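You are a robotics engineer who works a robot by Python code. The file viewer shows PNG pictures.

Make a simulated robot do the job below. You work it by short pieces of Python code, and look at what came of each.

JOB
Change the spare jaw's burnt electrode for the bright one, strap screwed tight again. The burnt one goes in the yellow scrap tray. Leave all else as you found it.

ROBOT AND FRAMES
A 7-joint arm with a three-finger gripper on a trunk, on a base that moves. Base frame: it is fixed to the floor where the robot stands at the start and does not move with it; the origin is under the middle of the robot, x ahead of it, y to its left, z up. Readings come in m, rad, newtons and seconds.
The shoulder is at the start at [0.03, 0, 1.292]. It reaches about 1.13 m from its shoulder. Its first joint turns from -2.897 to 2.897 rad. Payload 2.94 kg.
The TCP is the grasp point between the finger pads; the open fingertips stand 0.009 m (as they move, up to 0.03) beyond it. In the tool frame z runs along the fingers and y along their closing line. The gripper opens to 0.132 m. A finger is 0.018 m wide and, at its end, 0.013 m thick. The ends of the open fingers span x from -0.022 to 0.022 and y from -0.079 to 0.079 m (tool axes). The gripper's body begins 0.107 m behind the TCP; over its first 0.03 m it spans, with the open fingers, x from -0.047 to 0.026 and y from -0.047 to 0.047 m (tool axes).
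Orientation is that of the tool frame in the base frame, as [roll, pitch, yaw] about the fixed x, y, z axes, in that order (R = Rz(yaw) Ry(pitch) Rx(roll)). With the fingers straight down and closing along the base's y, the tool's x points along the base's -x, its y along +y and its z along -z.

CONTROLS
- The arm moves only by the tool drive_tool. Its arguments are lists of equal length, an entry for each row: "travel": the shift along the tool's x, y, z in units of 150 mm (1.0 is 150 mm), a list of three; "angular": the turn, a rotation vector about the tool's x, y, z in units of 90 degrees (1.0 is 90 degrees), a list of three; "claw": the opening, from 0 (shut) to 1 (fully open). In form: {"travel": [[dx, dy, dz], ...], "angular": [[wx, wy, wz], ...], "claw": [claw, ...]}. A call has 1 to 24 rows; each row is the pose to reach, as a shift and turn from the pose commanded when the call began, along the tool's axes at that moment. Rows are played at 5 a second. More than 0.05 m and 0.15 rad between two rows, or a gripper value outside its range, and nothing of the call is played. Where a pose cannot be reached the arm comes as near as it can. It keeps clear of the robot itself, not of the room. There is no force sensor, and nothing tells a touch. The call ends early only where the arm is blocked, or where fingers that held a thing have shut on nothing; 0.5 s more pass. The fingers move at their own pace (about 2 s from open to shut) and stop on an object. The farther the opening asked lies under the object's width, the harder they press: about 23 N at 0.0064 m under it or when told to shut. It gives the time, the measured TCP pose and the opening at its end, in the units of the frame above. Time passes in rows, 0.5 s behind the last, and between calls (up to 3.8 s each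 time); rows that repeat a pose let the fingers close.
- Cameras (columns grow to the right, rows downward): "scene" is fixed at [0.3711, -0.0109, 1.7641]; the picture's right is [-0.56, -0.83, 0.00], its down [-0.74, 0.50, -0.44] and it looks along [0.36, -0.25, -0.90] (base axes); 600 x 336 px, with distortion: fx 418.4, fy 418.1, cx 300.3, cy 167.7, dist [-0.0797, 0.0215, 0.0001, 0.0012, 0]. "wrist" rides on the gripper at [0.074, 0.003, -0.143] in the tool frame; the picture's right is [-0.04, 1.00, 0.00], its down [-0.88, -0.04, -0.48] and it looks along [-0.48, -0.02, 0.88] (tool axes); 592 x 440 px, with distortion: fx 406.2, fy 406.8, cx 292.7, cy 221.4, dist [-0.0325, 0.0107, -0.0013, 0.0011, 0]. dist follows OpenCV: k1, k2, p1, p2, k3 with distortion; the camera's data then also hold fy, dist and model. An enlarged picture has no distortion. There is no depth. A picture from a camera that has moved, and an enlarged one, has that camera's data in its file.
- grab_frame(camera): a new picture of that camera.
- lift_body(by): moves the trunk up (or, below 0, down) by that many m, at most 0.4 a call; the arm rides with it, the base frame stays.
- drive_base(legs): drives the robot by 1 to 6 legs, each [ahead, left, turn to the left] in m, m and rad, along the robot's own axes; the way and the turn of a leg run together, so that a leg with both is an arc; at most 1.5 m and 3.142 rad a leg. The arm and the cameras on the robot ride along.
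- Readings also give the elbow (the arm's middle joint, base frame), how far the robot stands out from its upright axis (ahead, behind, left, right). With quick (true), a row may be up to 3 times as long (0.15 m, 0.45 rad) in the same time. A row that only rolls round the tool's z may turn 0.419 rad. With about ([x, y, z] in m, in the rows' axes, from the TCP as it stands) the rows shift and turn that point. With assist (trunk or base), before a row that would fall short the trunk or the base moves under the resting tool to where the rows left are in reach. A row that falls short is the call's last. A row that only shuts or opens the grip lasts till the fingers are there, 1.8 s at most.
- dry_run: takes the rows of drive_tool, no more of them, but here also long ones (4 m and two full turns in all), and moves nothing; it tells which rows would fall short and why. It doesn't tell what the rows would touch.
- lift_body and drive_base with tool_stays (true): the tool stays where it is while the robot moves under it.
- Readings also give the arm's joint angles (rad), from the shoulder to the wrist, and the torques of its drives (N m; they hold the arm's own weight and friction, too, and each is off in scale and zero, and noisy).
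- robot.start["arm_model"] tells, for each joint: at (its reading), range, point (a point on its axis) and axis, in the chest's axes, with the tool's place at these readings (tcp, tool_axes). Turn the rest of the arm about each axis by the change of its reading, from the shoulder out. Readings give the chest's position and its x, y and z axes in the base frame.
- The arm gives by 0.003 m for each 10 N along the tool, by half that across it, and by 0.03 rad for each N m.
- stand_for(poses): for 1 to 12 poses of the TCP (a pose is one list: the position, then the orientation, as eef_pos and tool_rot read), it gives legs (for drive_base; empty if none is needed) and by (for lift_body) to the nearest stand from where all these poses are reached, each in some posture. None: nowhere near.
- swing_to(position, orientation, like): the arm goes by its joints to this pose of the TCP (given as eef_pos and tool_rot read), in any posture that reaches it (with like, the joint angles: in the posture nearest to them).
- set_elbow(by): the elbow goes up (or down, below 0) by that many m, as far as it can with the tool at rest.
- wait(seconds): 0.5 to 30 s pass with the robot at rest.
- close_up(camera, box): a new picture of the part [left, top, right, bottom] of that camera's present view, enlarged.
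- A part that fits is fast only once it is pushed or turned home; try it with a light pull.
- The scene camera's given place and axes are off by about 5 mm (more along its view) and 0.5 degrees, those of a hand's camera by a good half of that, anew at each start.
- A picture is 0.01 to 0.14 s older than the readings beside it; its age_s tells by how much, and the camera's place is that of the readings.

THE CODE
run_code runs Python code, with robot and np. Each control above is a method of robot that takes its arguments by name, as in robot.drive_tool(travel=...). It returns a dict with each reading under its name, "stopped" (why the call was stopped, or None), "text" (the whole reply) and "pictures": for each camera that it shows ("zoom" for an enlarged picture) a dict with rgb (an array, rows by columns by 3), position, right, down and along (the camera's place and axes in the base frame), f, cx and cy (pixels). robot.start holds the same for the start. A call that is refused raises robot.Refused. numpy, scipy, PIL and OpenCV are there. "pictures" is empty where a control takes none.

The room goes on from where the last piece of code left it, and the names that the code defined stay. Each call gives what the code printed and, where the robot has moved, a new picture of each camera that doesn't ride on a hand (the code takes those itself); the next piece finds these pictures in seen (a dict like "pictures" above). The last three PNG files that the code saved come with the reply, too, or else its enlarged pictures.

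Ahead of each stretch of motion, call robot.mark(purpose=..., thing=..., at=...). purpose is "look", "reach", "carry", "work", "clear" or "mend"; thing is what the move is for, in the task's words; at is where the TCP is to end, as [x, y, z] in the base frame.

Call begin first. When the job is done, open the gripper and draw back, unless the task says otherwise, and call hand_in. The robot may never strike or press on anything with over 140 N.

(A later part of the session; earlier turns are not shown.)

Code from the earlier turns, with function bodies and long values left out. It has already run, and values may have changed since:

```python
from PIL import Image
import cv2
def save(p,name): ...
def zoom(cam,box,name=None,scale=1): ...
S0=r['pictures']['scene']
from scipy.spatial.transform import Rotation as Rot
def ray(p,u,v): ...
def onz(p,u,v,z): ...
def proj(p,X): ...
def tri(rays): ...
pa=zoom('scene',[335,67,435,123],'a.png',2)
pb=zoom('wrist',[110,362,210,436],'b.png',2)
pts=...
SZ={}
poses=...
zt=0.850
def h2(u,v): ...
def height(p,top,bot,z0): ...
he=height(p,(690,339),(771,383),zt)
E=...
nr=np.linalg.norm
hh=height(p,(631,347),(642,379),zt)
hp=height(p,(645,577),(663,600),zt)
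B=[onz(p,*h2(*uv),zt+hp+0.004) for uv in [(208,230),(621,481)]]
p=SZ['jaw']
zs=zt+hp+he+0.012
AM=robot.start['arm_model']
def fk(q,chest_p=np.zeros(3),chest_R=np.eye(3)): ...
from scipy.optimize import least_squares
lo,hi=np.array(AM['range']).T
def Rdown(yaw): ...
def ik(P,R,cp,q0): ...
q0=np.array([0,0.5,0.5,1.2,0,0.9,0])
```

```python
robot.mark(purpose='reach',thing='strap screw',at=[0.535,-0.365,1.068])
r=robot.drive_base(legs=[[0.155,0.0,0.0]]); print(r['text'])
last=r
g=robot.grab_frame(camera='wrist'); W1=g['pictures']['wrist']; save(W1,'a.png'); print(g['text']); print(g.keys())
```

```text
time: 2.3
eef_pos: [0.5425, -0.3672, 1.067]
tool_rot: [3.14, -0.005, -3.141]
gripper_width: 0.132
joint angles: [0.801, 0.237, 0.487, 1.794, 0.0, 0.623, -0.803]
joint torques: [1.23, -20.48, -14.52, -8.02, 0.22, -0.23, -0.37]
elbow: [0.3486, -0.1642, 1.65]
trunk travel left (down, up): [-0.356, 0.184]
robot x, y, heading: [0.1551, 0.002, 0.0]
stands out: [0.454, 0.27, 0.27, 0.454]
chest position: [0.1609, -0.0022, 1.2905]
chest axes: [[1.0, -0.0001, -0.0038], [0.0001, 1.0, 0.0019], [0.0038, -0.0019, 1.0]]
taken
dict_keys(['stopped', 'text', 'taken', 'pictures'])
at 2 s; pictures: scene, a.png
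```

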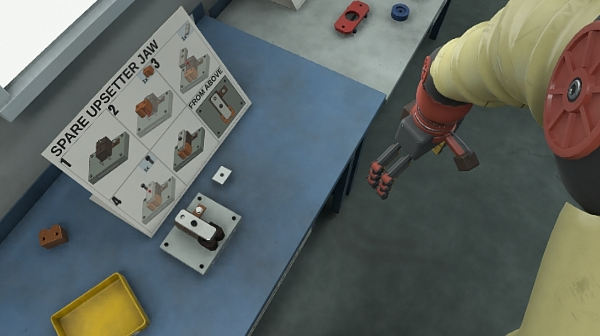

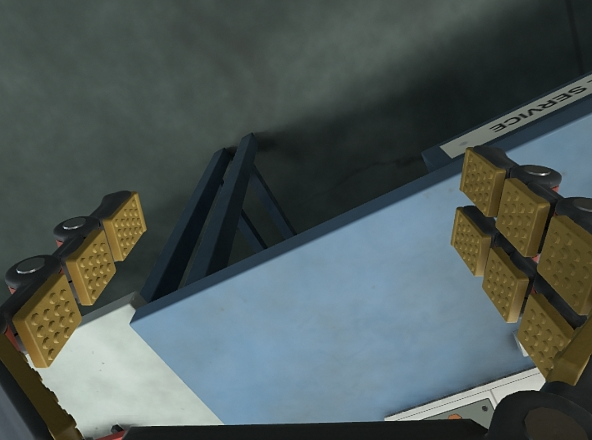

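```python
import pickle
def pose_of(r): return np.array(r['eef_pos'],float),Rot.from_euler('xyz',r['tool_rot']).as_matrix()
class St: pass
S=St(); S.P,S.R=pose_of(last); S.yaw=np.pi; S.claw=1.0; S.last=last; S.log=[]
def send(rows,**kw):
    # rows: list of (P,R,claw) in the base frame
    out=None
    for i in range(0,len(rows),24):
        ch=rows[i:i+24]
        tr=[(S.R.T@(P-S.P)/0.15).tolist() for P,R,c in ch]
        an=[(Rot.from_matrix(S.R.T@R).as_rotvec()/(np.pi/2)).tolist() for P,R,c in ch]
        out=robot.drive_tool(travel=tr,angular=an,claw=[float(c) for P,R,c in ch],**kw)
        S.P,S.R,S.claw=ch[-1][0].copy(),ch[-1][1].copy(),ch[-1][2]; S.last=out
        S.log.append((S.P.copy(),S.R.copy(),{k:v for k,v in out.items() if k!='pictures'}))
        if out['stopped']:
            print('STOPPED',out['stopped']); print(out['text']); break
    return out
def report(r=None):
    r=r or S.last; P,R=pose_of(r)
    print('t',r['time'],'pos',P,'dP mm',(P-S.P)*1e3,'dR',Rot.from_matrix(R@S.R.T).as_rotvec(),'w',r['gripper_width'],'\n  q',r['joint angles'],'tq',r['joint torques'],'chest',r['chest position'])
S.tilt=np.eye(3)
def path(way,step=0.035,astep=0.14):
    # way: list of (P,yaw,claw); straight pieces
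    rows=[];P0,y0,c0=S.P.copy(),S.yaw,S.claw
    for w in way:
        P,y,c=w[:3]; st=w[3] if len(w)>3 else step
        P=np.array(P,float); y=y0 if y is None else y; c=c0 if c is None else c
        n=int(max(1,np.ceil(nr(P-P0)/st-1e-9),np.ceil(abs(y-y0)/astep-1e-9)))
        for k in range(1,n+1):
            s=k/n; rows.append((P0+(P-P0)*s,S.tilt@Rdown(y0+(y-y0)*s),c0+(c-c0)*s))
        P0,y0,c0=P,y,c
    return rows,y0
def go(way,**kw):
    rows,y=path(way,**kw); r=send(rows); S.yaw=y; report(r); return r
V={}
def shot(name,file=None,scale=2):
    p=robot.grab_frame(camera='wrist')['pictures']['wrist']
    p['tP'],p['tR']=pose_of(S.last); p['cP'],p['cR']=S.P.copy(),S.R.copy(); p['w']=S.last['gripper_width']; V[name]=p
    if file: Image.fromarray(p['rgb']).resize((592*scale,440*scale),Image.LANCZOS).save(file)
    return p
def wz(name,X,file=None,mag=4,base=None,scale=2):
    p0=base or robot.grab_frame(camera='wrist')['pictures']['wrist']
    u,v=proj(p0,np.array(X,float))[0] if len(X)==3 else X
    w,h=592/mag,440/mag
    u=min(max(u,w/2),592-w/2); v=min(max(v,h/2),440-h/2)
    p=zoom('wrist',[float(u-w/2),float(v-h/2),float(u+w/2),float(v+h/2)],file,scale)
    p['tP'],p['tR']=pose_of(S.last); p['cP'],p['cR']=S.P.copy(),S.R.copy(); p['w']=S.last['gripper_width']; V[name]=p
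    return p
robot.mark(purpose='reach',thing='strap screw',at=[0.7305,0.0194,0.945])
go([([0.685,-0.04,1.04],np.pi-0.3,0.6)])
shot('v1','a.png')
wz('v1z',[0.7305,0.0194,0.89],'b.png',mag=2)
wz('v1h',[0.822,-0.0913,0.866],'c.png',mag=5)
```

```text
t 5.8 pos [ 0.6835 -0.0355  1.0424] dP mm [-1.5  4.5  2.4] dR [-0.002  -0.0046 -0.0016] w 0.0794 
  q [0.073, 0.236, 0.532, 1.812, -0.002, 0.553, 0.229] tq [0.27, -19.39, -14.46, -8.15, 0.18, -0.23, -0.37] chest [0.1619, -0.0002, 1.2907]
at 6 s; pictures: scene, a.png, b.png, c.png
```

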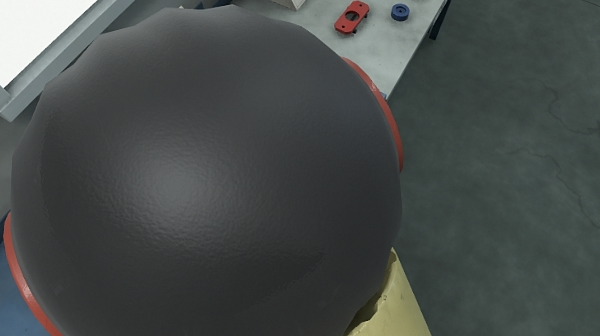

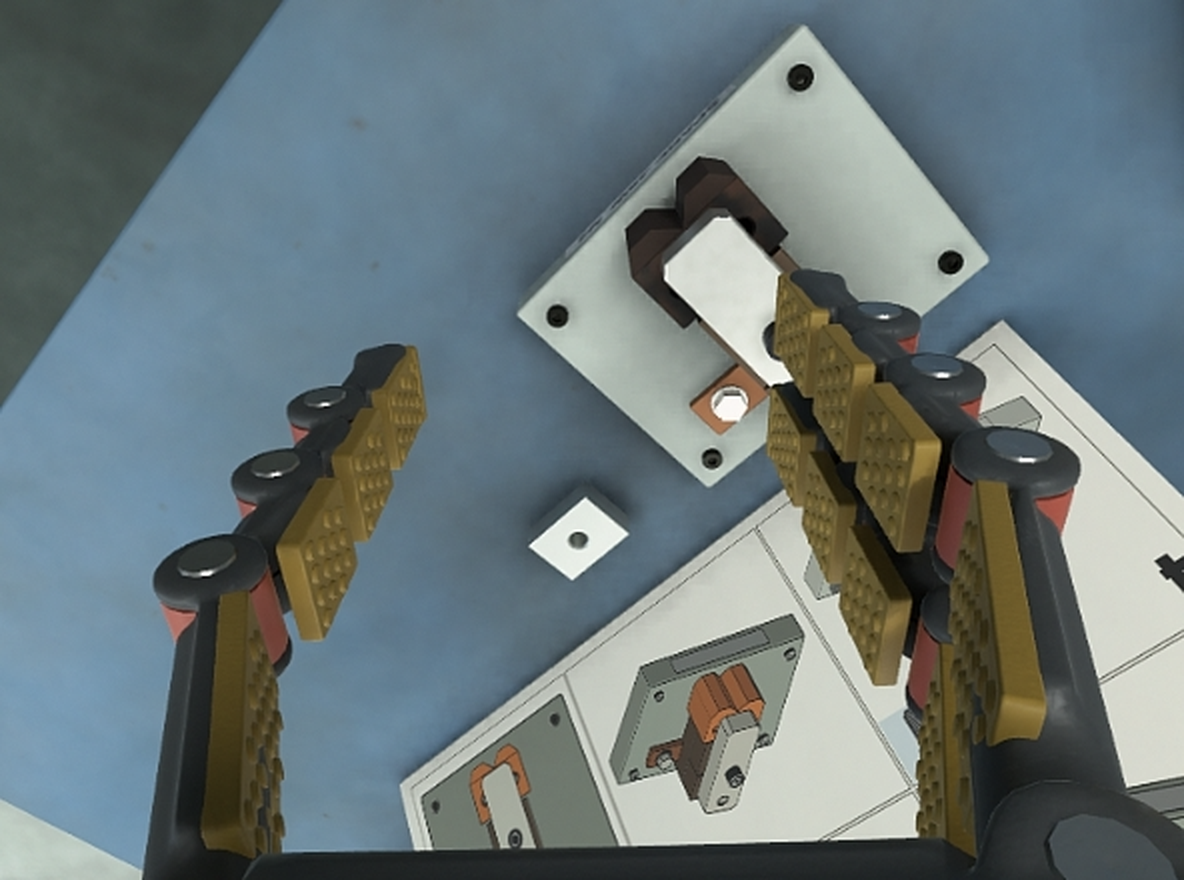

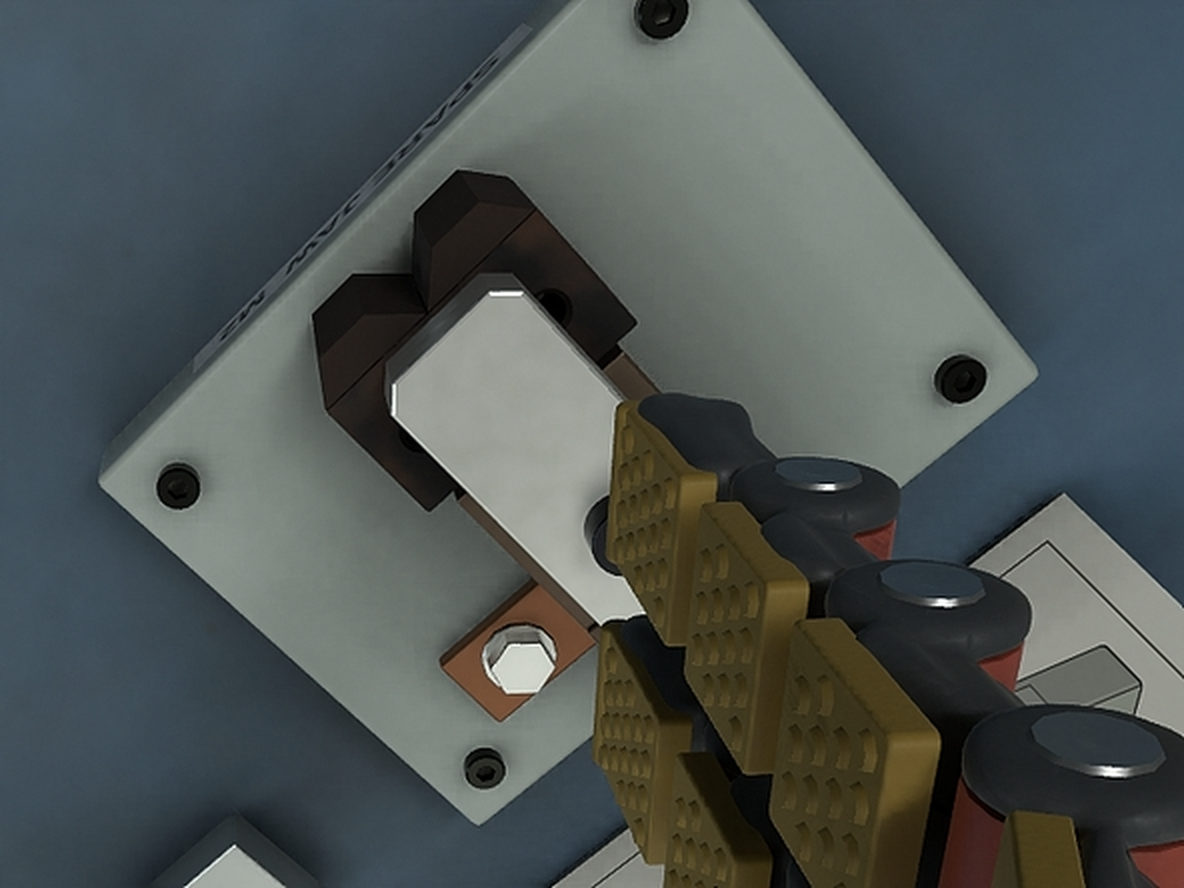

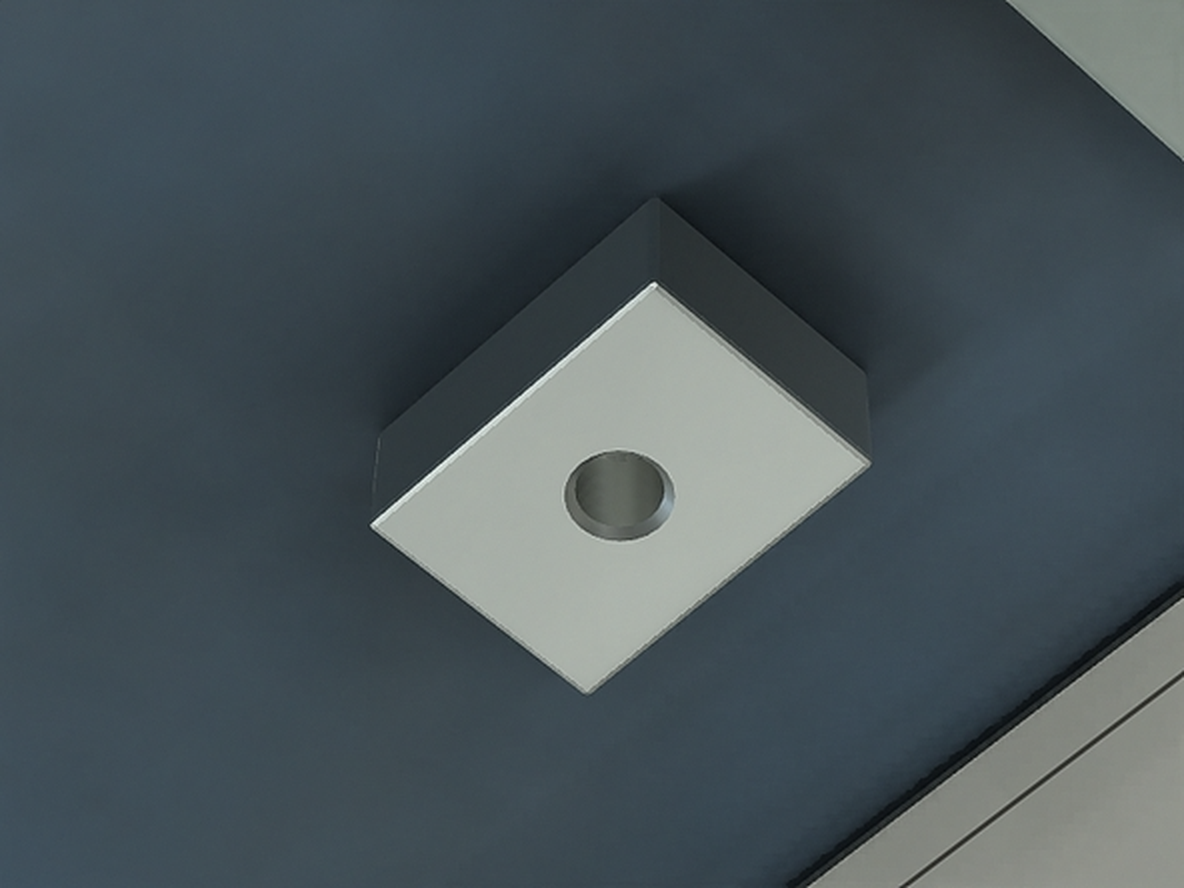

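```python
print(S.last['elbow'])
BOLT={'FL':[0.6548,0.0531,0.8725],'BL':[0.7407,0.0953,0.8725],'FR':[0.7105,-0.060,0.8725],'BR':[0.7965,-0.018,0.8725]}
def bolts(tag):
    for k,X in BOLT.items():
        u,v=proj(V[tag],np.array(X))[0]
        if 5<u<587 and 5<v<425: wz(tag+k,X,mag=6,base=V[tag])
bolts('v1')
go([([0.722,0.008,1.015],np.pi-1.55,0.45)])
shot('v2','a.png'); bolts('v2')
wz('v2z',[0.7305,0.0194,0.90],'b.png',mag=2.5)
wz('v2s',[0.7305,0.0194,0.92],'c.png',mag=6)
wz('v2h',[0.822,-0.0913,0.866],mag=5)
```

```text
[0.4208, -0.0159, 1.6427]
t 8.0 pos [0.7216 0.0107 1.0181] dP mm [-0.4  2.7  3.1] dR [-0.0039 -0.0047 -0.0046] w 0.0598 
  q [-0.019, 0.337, 0.532, 1.707, -0.005, 0.555, 1.578] tq [0.11, -21.58, -14.82, -8.1, 0.19, -0.43, -0.34] chest [0.1624, 0.0003, 1.2907]
at 8 s; pictures: scene, a.png, b.png, c.png
```

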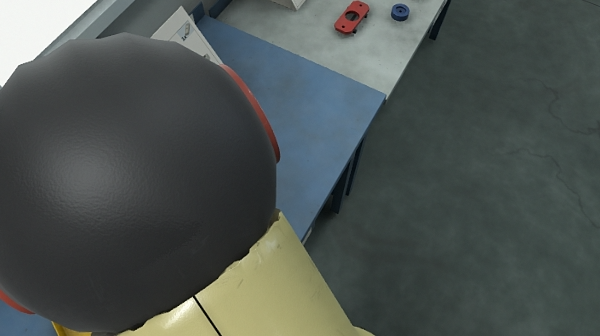

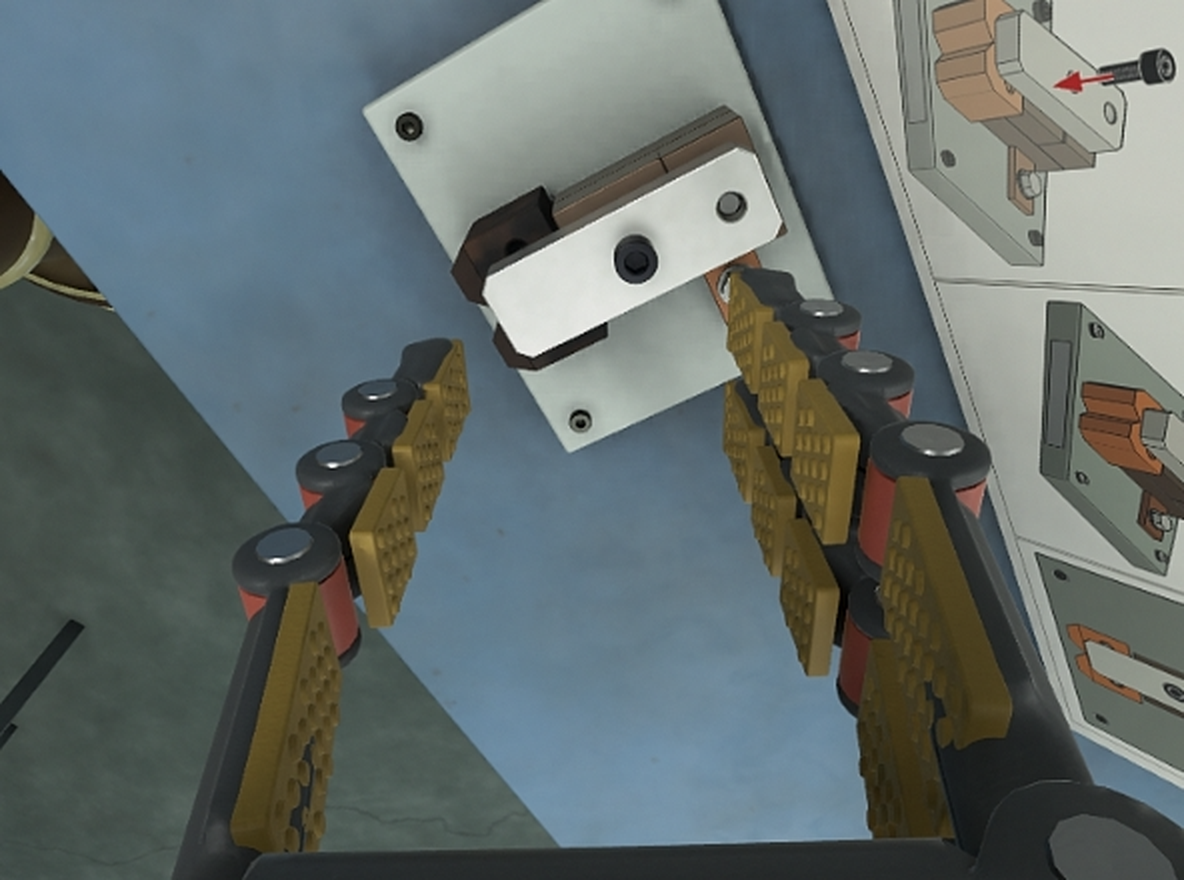

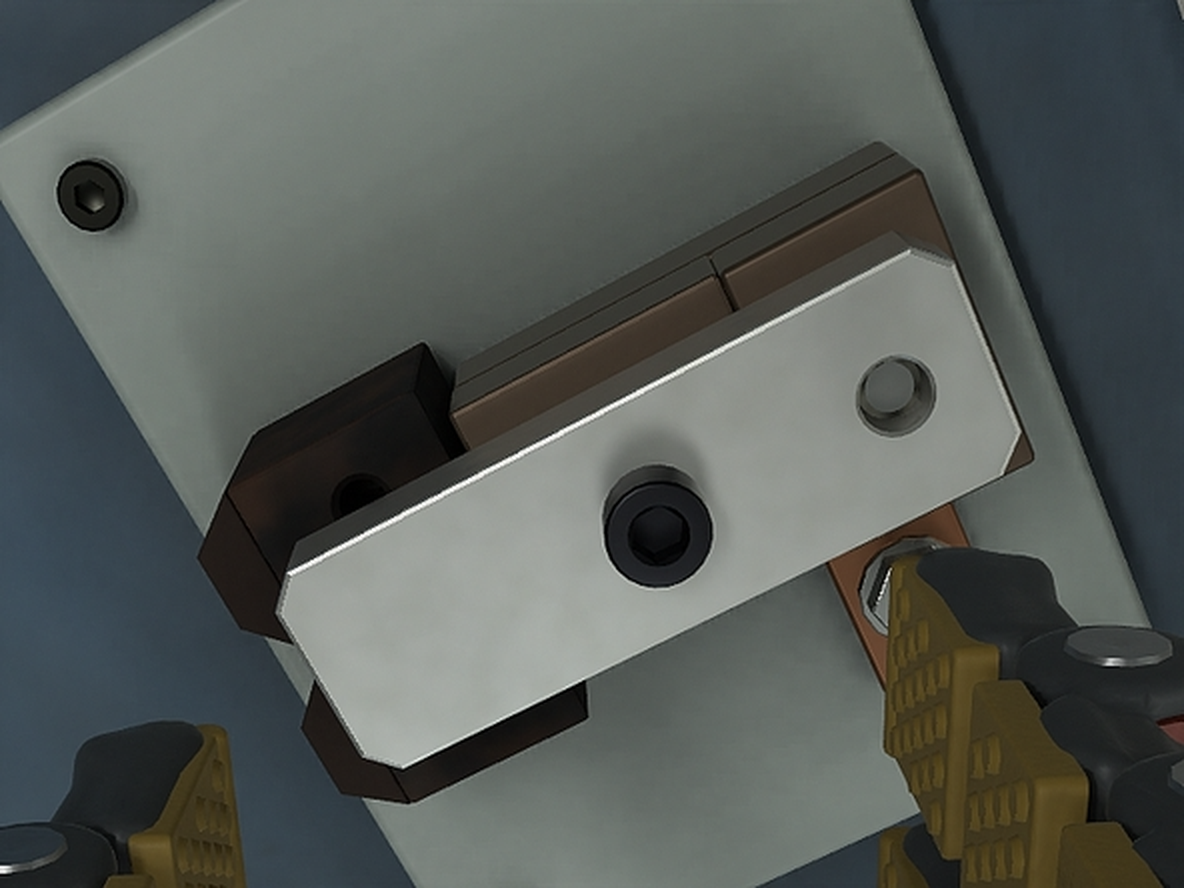

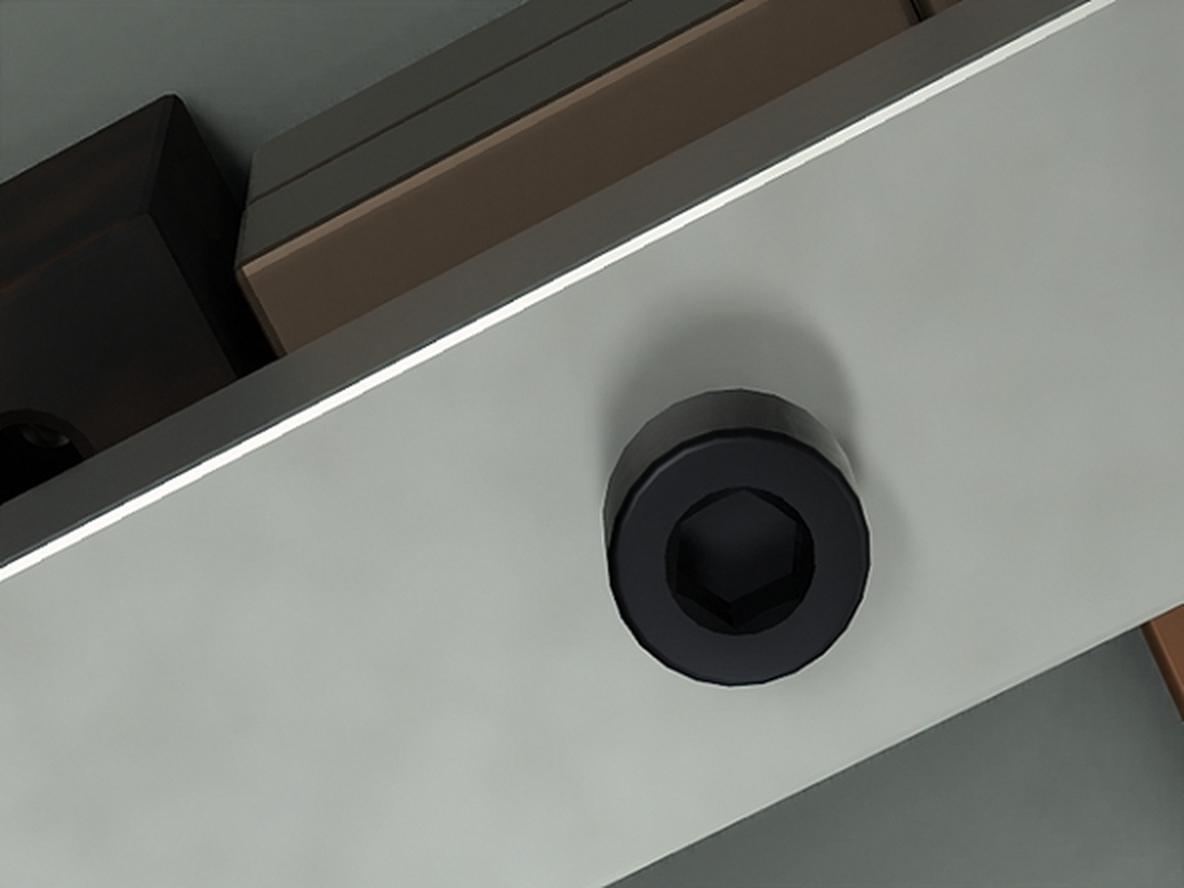

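```python
X,e=tri([ray(SZ['jaw'],*h2(529,327)),ray(V['v2s'],*h2(740,558))]); print(X,e)
print(tri([ray(V['v1z'],*h2(661,14)),ray(V['v2z'],*h2(90,196))]))
print(tri([ray(V['v1z'],*h2(521,296)),ray(V['v2z'],*h2(289,576))]))
S.tilt=Rot.from_rotvec([0.003,0.0047,0]).as_matrix()
go([([0.7305,0.0165,0.980],np.pi-2.85,0.22)])
shot('v3','a.png'); bolts('v3')
wz('v3z',[0.7305,0.0194,0.90],'b.png',mag=2)
wz('v3s',[0.7305,0.0194,0.92],'c.png',mag=6)
```

```text
[0.7351 0.0162 0.9171] [0.004543312443193821, 0.004543312443193858]
(array([0.6639, 0.0502, 0.8772]), [0.0016933401200765587, 0.0016933401200767612])
(array([0.6913, 0.0109, 0.92  ]), [0.0016822152955656637, 0.0016822152955657213])
t 10.7 pos [0.7291 0.019  0.9835] dP mm [-1.4  2.5  3.5] dR [-0.0009 -0.0062  0.0004] w 0.0286 
  q [-0.031, 0.407, 0.555, 1.658, 0.007, 0.518, 2.876] tq [0.42, -23.29, -15.03, -7.49, 0.1, -0.36, -0.3] chest [0.1627, 0.0005, 1.2906]
at 11 s; pictures: scene, a.png, b.png, c.png
```

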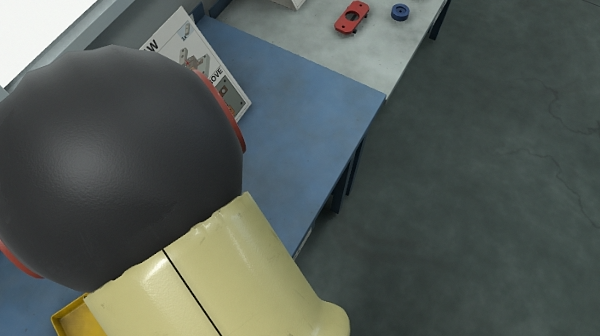

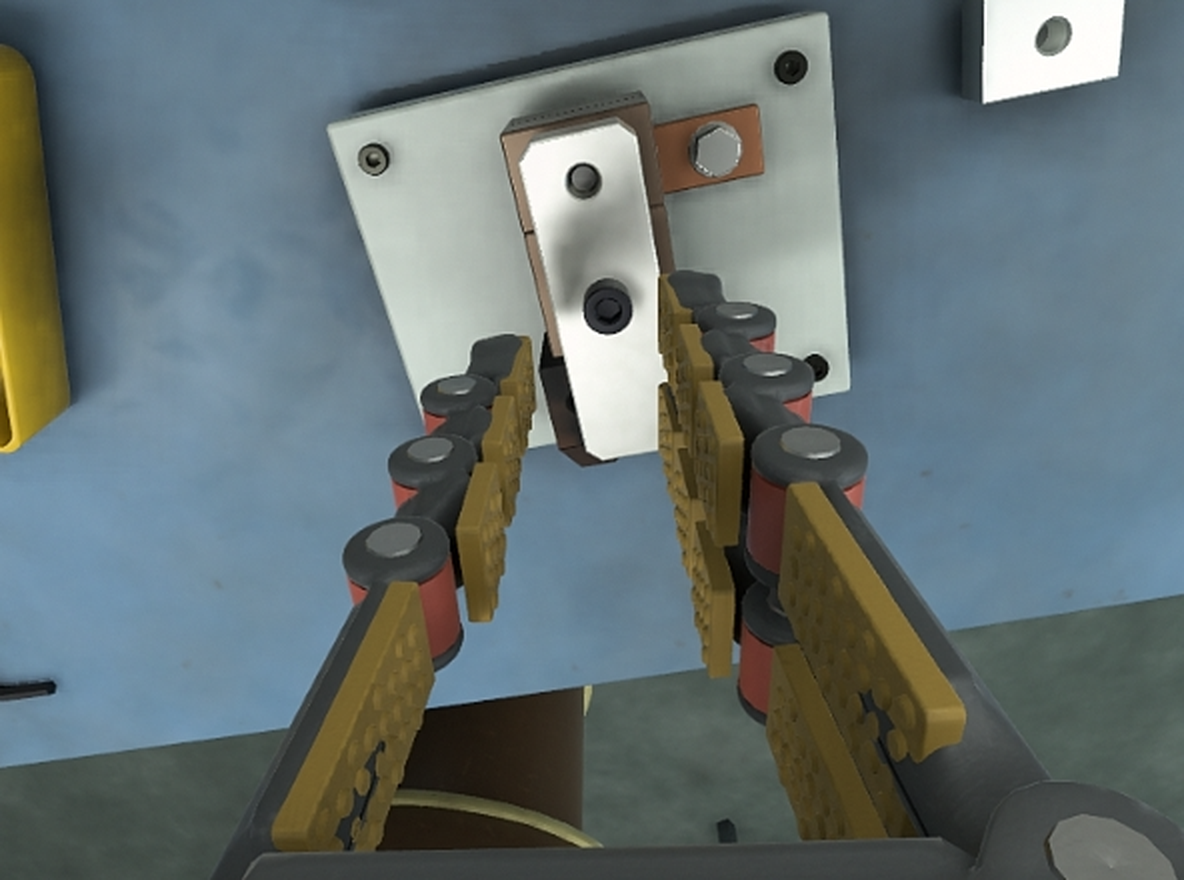

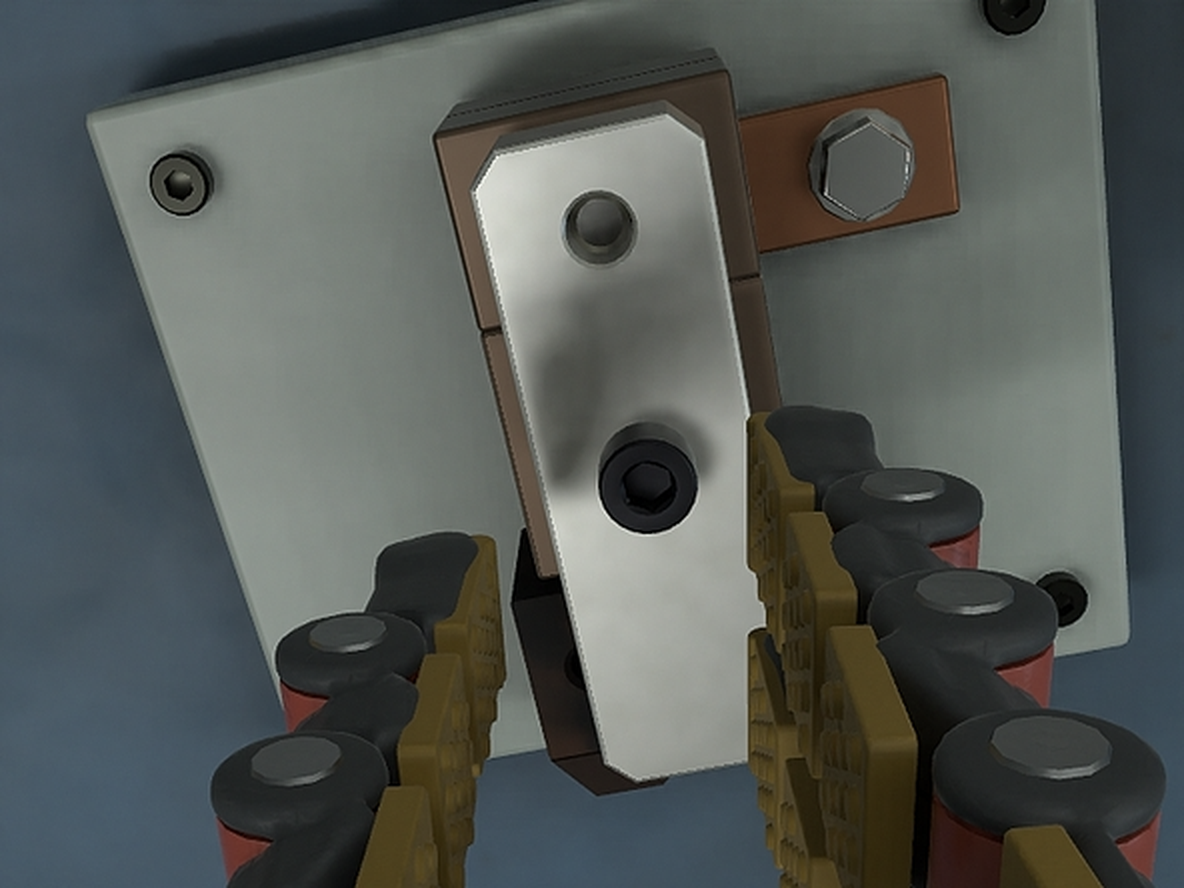

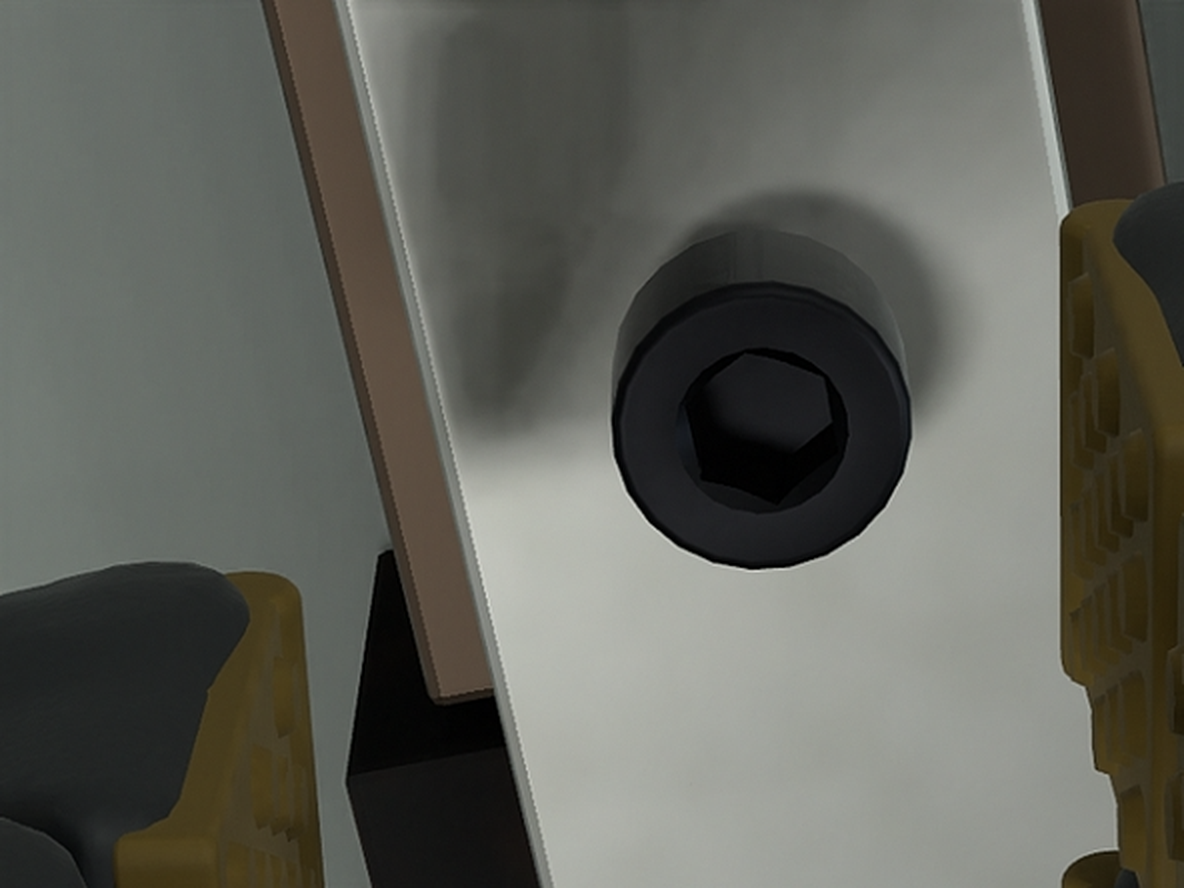

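```python
wz('v3k',[20,345],'a.png',mag=6)
wz('v3h',[526,18],mag=6)
print(onz(V['v3'],27,344,0.853),onz(V['v3'],0,346,0.853))
print(proj(S0,onz(V['v3'],27,344,0.853)))
wz('v3t',[20,130],'b.png',mag=2)
```

```text
[0.4721 0.2078 0.853 ] [0.4626 0.2331 0.853 ]
[[179.9636 387.4289]]
at 11 s; pictures: a.png, b.png
```

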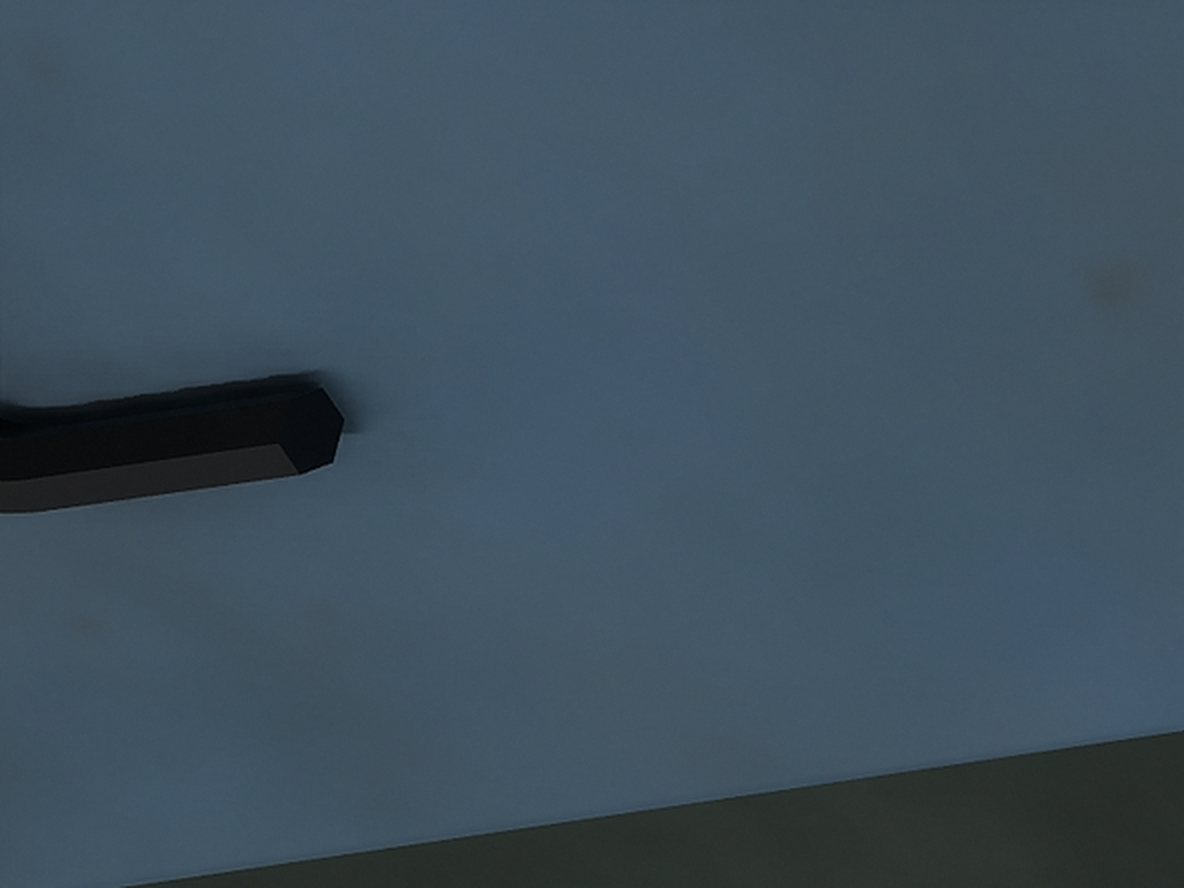

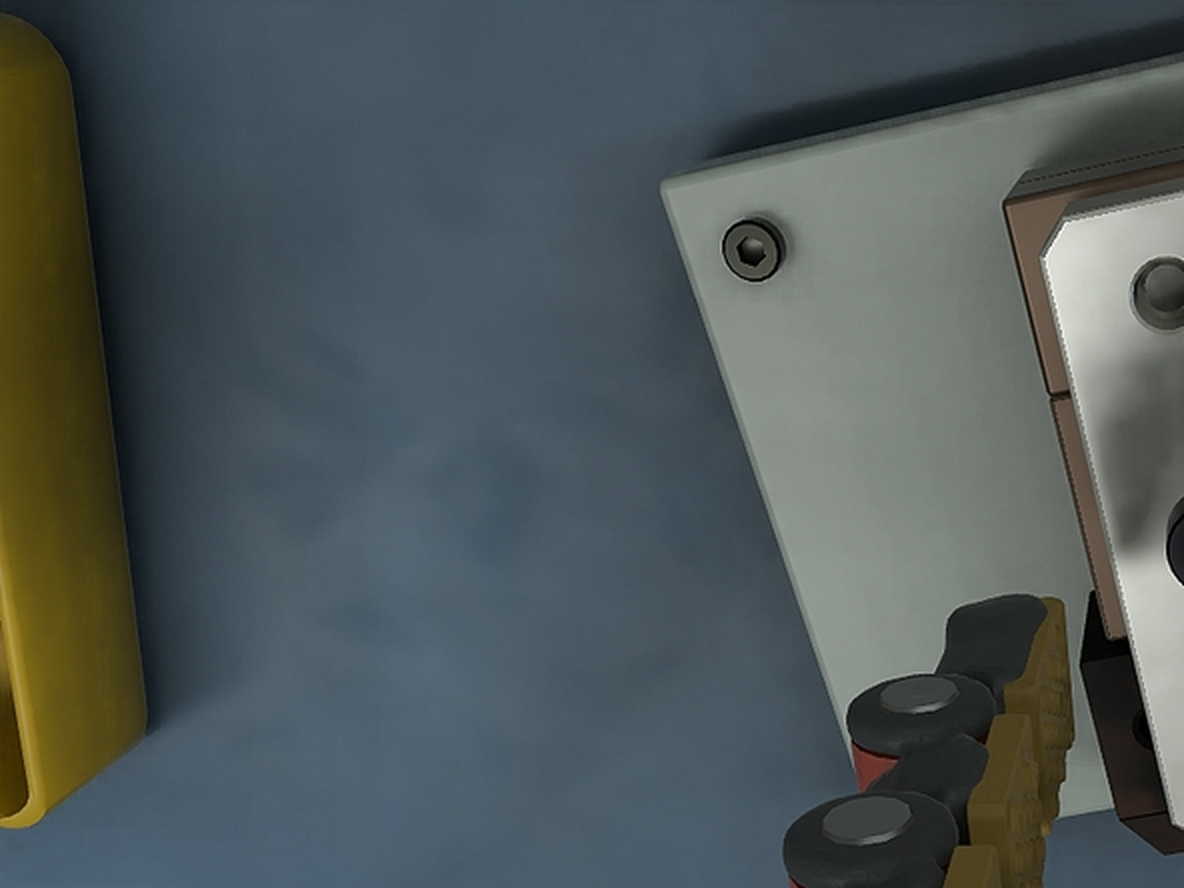

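```python
from scipy import ndimage as ndi
from PIL import ImageDraw
def montage(items,file,size=130,scale=3,cols=4):
    # items: (picture,(u,v),label); ticks every 10 px of the picture
    rows=(len(items)+cols-1)//cols
    M=Image.new('RGB',(cols*size*scale,rows*size*scale))
    for i,(p,(u,v),lab) in enumerate(items):
        u0,v0=int(u-size/2),int(v-size/2)
        a=(255*(p['rgb']/255.)**0.6).astype(np.uint8)
        im=Image.fromarray(a).crop((u0,v0,u0+size,v0+size)).resize((size*scale,size*scale),Image.BICUBIC)
        d=ImageDraw.Draw(im); d.text((3,3),lab,fill=(255,255,0))
        x,y=(u-u0+.5)*scale,(v-v0+.5)*scale; d.line([x-5,y,x+5,y],fill=(255,0,0)); d.line([x,y-5,x,y+5],fill=(255,0,0))
        for q in p.get('_pts',[]):
            x,y=(q[0]-u0+.5)*scale,(q[1]-v0+.5)*scale; d.ellipse([x-1,y-1,x+1,y+1],fill=(0,255,0))
        M.paste(im,((i%cols)*size*scale,(i//cols)*size*scale))
    M.save(file)
def gray(p): return p['rgb'].astype(float).mean(2)
def blob(p,uv,r0):
    G=ndi.gaussian_filter(gray(p),0.8)
    D=ndi.gaussian_filter(gray(p),r0*0.6); u,v=int(uv[0]),int(uv[1]); w=int(r0*2.2)
    a,b=max(v-w,0),max(u-w,0); sub=D[a:v+w,b:u+w]; j,i=np.unravel_index(sub.argmin(),sub.shape); c=np.array([b+i,a+j],float)
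    for it in range(3):
        pts=[]
        for th in np.linspace(0,2*np.pi,72,endpoint=False):
            rr=np.arange(r0*0.7,r0*1.45,0.1); d=np.array([np.cos(th),np.sin(th)])
            q=c+rr[:,None]*d; pr=ndi.map_coordinates(G,[q[:,1],q[:,0]],order=3,mode='nearest',prefilter=False)
            pts.append(q[np.gradient(pr).argmax()])
        pts=np.array(pts); e=cv2.fitEllipse(pts.astype(np.float32)); c=np.array(e[0])
    p['_pts']=pts
    return c
OBS={}
items=[]
for tag,ks in (('v1',['FL','BL','FR','BR']),('v2',['FL','FR']),('v3',['BL','BR'])):
    for k in ks:
        p=V[tag+k]; X=np.array(BOLT[k])+[0.004,0,0.004]; uv=proj(p,X)[0]; r0=0.005*p['f']/np.dot(X-p['position'],p['along'])
        c=blob(p,uv,r0); OBS[(tag+k,k)]=c; items.append((p,c,tag+k))
montage(items,'a.png',size=150,scale=2)
Image.fromarray(V['v3h']['rgb']).resize((1184,888),Image.LANCZOS).save('b.png')
for t in ('v1','v2','v3'):
    p=V[t]; Rc=np.array([p['right'],p['down'],p['along']]).T
    print(p['tR'].T@(p['position']-p['tP']),Rot.from_matrix(p['tR'].T@Rc).as_rotvec())
```

```text
[ 0.0719  0.0036 -0.1437] [-0.3807 -0.3997  1.5767]
[ 0.0723  0.0033 -0.144 ] [-0.3825 -0.3981  1.579 ]
[ 0.0736  0.005  -0.1418] [-0.3819 -0.4001  1.5795]
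at 11 s; pictures: a.png, b.png
```

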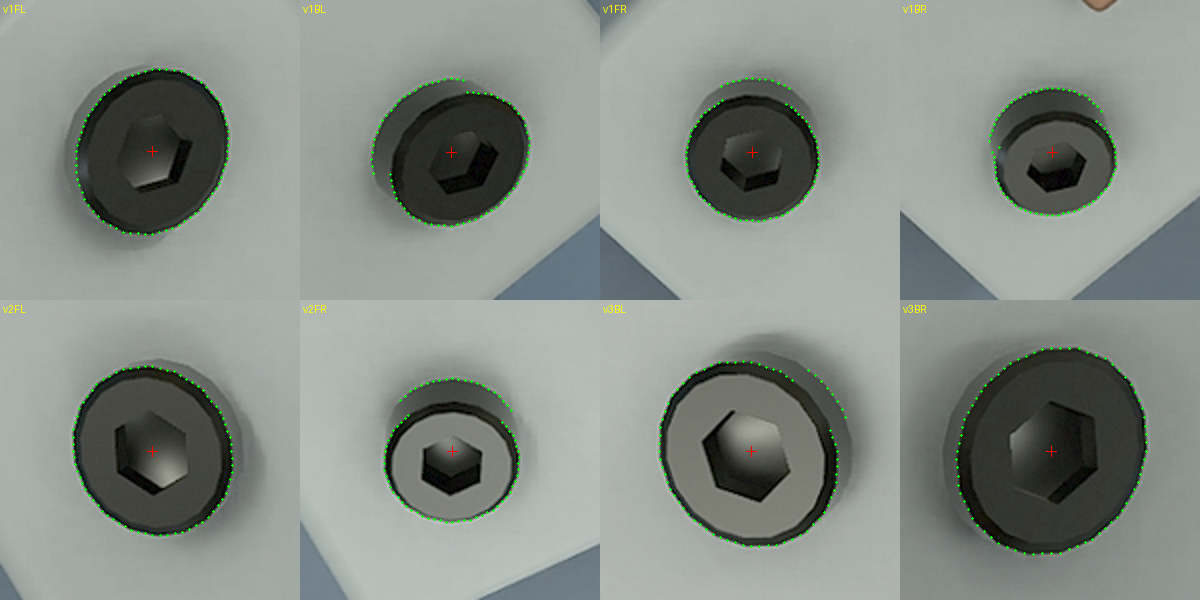

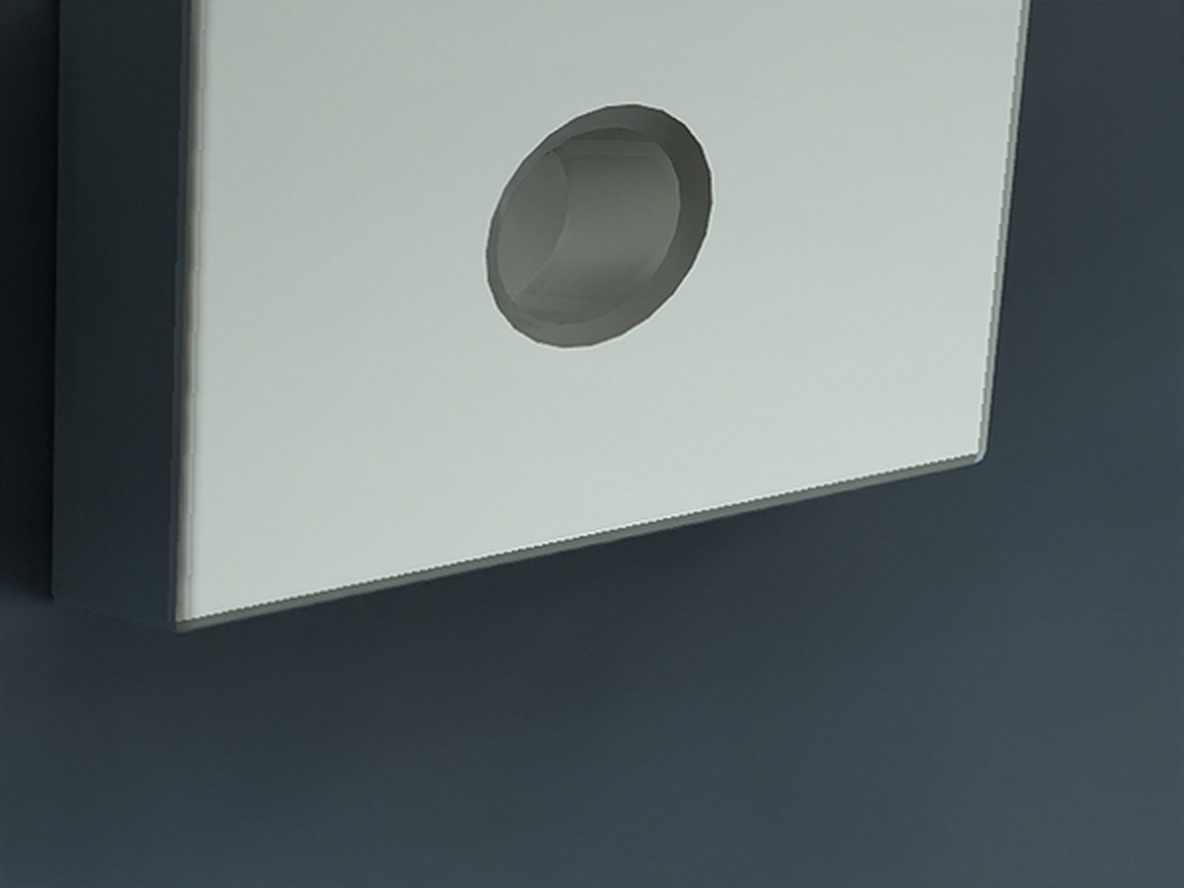

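```python
from scipy.optimize import minimize
def camRt(p):
    R=np.array([p['right'],p['down'],p['along']],float).T
    U,_,Vt=np.linalg.svd(R); return U@Vt,np.array(p['position'],float)
def pz(p,X,Rt=None):
    R,t=Rt or camRt(p); Y=(np.atleast_2d(X)-t)@R
    return np.c_[p['cx']+p['f']*Y[:,0]/Y[:,2],p['cy']+p['f']*Y[:,1]/Y[:,2]]
def grads(p,s):
    G=np.sqrt(gray(p)+2); return ndi.gaussian_filter(G,s,order=(0,1)),ndi.gaussian_filter(G,s,order=(1,0))
def score(g,q):
    m=(q[1:]+q[:-1])/2; t=q[1:]-q[:-1]; t/=nr(t,axis=1)[:,None]+1e-9
    gx=ndi.map_coordinates(g[0],[m[:,1],m[:,0]],order=1); gy=ndi.map_coordinates(g[1],[m[:,1],m[:,0]],order=1)
    return np.mean(np.abs(gx*t[:,1]-gy*t[:,0])**0.5)
TH=np.linspace(0,2*np.pi,121)
def circ(c,r): return np.array(c)+r*np.c_[np.cos(TH),np.sin(TH),0*TH]
def hexa(c,r,a):
    v=np.array([[np.cos(a+k*np.pi/3),np.sin(a+k*np.pi/3),0] for k in range(7)])*r
    return np.array(c)+np.vstack([v[k]+(v[k+1]-v[k])*s for k in range(6) for s in np.linspace(0,1,20,endpoint=False)]+[v[6]])
def fit_circle(p,uv,z,r,sig=(2,1),Rt=None):
    c=onz(p,*uv,z); x=np.array([c[0],c[1],r])*1e3
    for s in sig:
        g=grads(p,s); x=minimize(lambda x:-score(g,pz(p,circ([x[0]/1e3,x[1]/1e3,z],x[2]/1e3))),x,method='Nelder-Mead',options=dict(initial_simplex=x+np.vstack([np.zeros(3),0.08*np.eye(3)]),xatol=1e-3,fatol=1e-6)).x
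    c=np.array([x[0]/1e3,x[1]/1e3,z]); p['_pts']=pz(p,circ(c,x[2]/1e3))[::3]
    return pz(p,c)[0],c,x[2]/1e3
def fit_hex(p,uv,z,r,sig=(1.5,0.8)):
    c=onz(p,*uv,z); g=grads(p,sig[0])
    a=max(np.radians(np.arange(0,60,2)),key=lambda a:score(g,pz(p,hexa(c,r,a))))
    x=np.array([c[0]*1e3,c[1]*1e3,r*1e3,a*3])
    for s in sig:
        g=grads(p,s); x=minimize(lambda x:-score(g,pz(p,hexa([x[0]/1e3,x[1]/1e3,z],x[2]/1e3,x[3]/3))),x,method='Nelder-Mead',options=dict(initial_simplex=x+np.vstack([np.zeros(4),0.08*np.eye(4)]),xatol=1e-3,fatol=1e-6)).x
    c=np.array([x[0]/1e3,x[1]/1e3,z]); p['_pts']=pz(p,hexa(c,x[2]/1e3,x[3]/3))[::5]
    return pz(p,c)[0],c,x[2]/1e3,np.degrees(x[3]/3)%60
off={'v1FL':(2,1),'v1BL':(6,5),'v1FR':(0,4),'v1BR':(2,7),'v2FL':(0,1),'v2FR':(0,7),'v3BL':(-2,3),'v3BR':(1,1)}
items=[];OB={}
for (n,k),c in OBS.items():
    uv,X,r,a=fit_hex(V[n],c+off[n],0.875,0.0026); OB[(n,k)]=uv; print(n,X,r,a); items.append((V[n],uv,n))
montage(items,'a.png',size=150,scale=2)
items=[]
for n,k,uv,z,r in [('v2s','screw',(740,558),0.924,0.0065),('v3s','screw',(762,426),0.924,0.0065),('v1h','holder',(619.5,495),0.868,0.0054),('v3h','holder',(598,226),0.868,0.0054),('v2z','shole',(896,396),0.916,0.0046),('v3z','shole',(600,228),0.916,0.0046)]:
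    uv,X,r=fit_circle(V[n],h2(*uv),z,r); OB[(n,k)]=uv; print(n,k,X,r); items.append((V[n],uv,n))
montage(items,'b.png',size=200,scale=2,cols=3)
```

```text
v1FL [0.6646 0.0529 0.875 ] -3.3085672871751986e-08 9.573799775440369
v1BL [0.7484 0.0937 0.875 ] 0.0022813292577423348 25.13607029425058
v1FR [ 0.7171 -0.0597  0.875 ] 0.0022715589949215444 27.00052934930836
v1BR [ 0.8025 -0.0186  0.875 ] 0.002259904876041322 25.721403674805327
v2FL [0.6645 0.0486 0.875 ] 0.0022473075459231557 26.55893841083771
v2FR [ 0.7187 -0.0638  0.875 ] 0.002250912665844555 25.315367586547787
v3BL [0.7465 0.0872 0.875 ] 0.0022571793631689856 25.174835273155754
v3BR [ 0.8004 -0.0244  0.875 ] 0.002258485035018415 25.442708806578672
v2s screw [0.7376 0.0146 0.924 ] 0.006518464549928936
v3s screw [0.7345 0.0128 0.924 ] 0.006475848213213047
v1h holder [ 0.8273 -0.0906  0.868 ] 0.005273628882929733
v3h holder [ 0.8268 -0.0957  0.868 ] 0.005265127409400098
v2z shole [0.7666 0.0283 0.916 ] 0.004754609002233797
v3z shole [0.7634 0.0267 0.916 ] 0.004450078908220428
at 11 s; pictures: a.png, b.png
```

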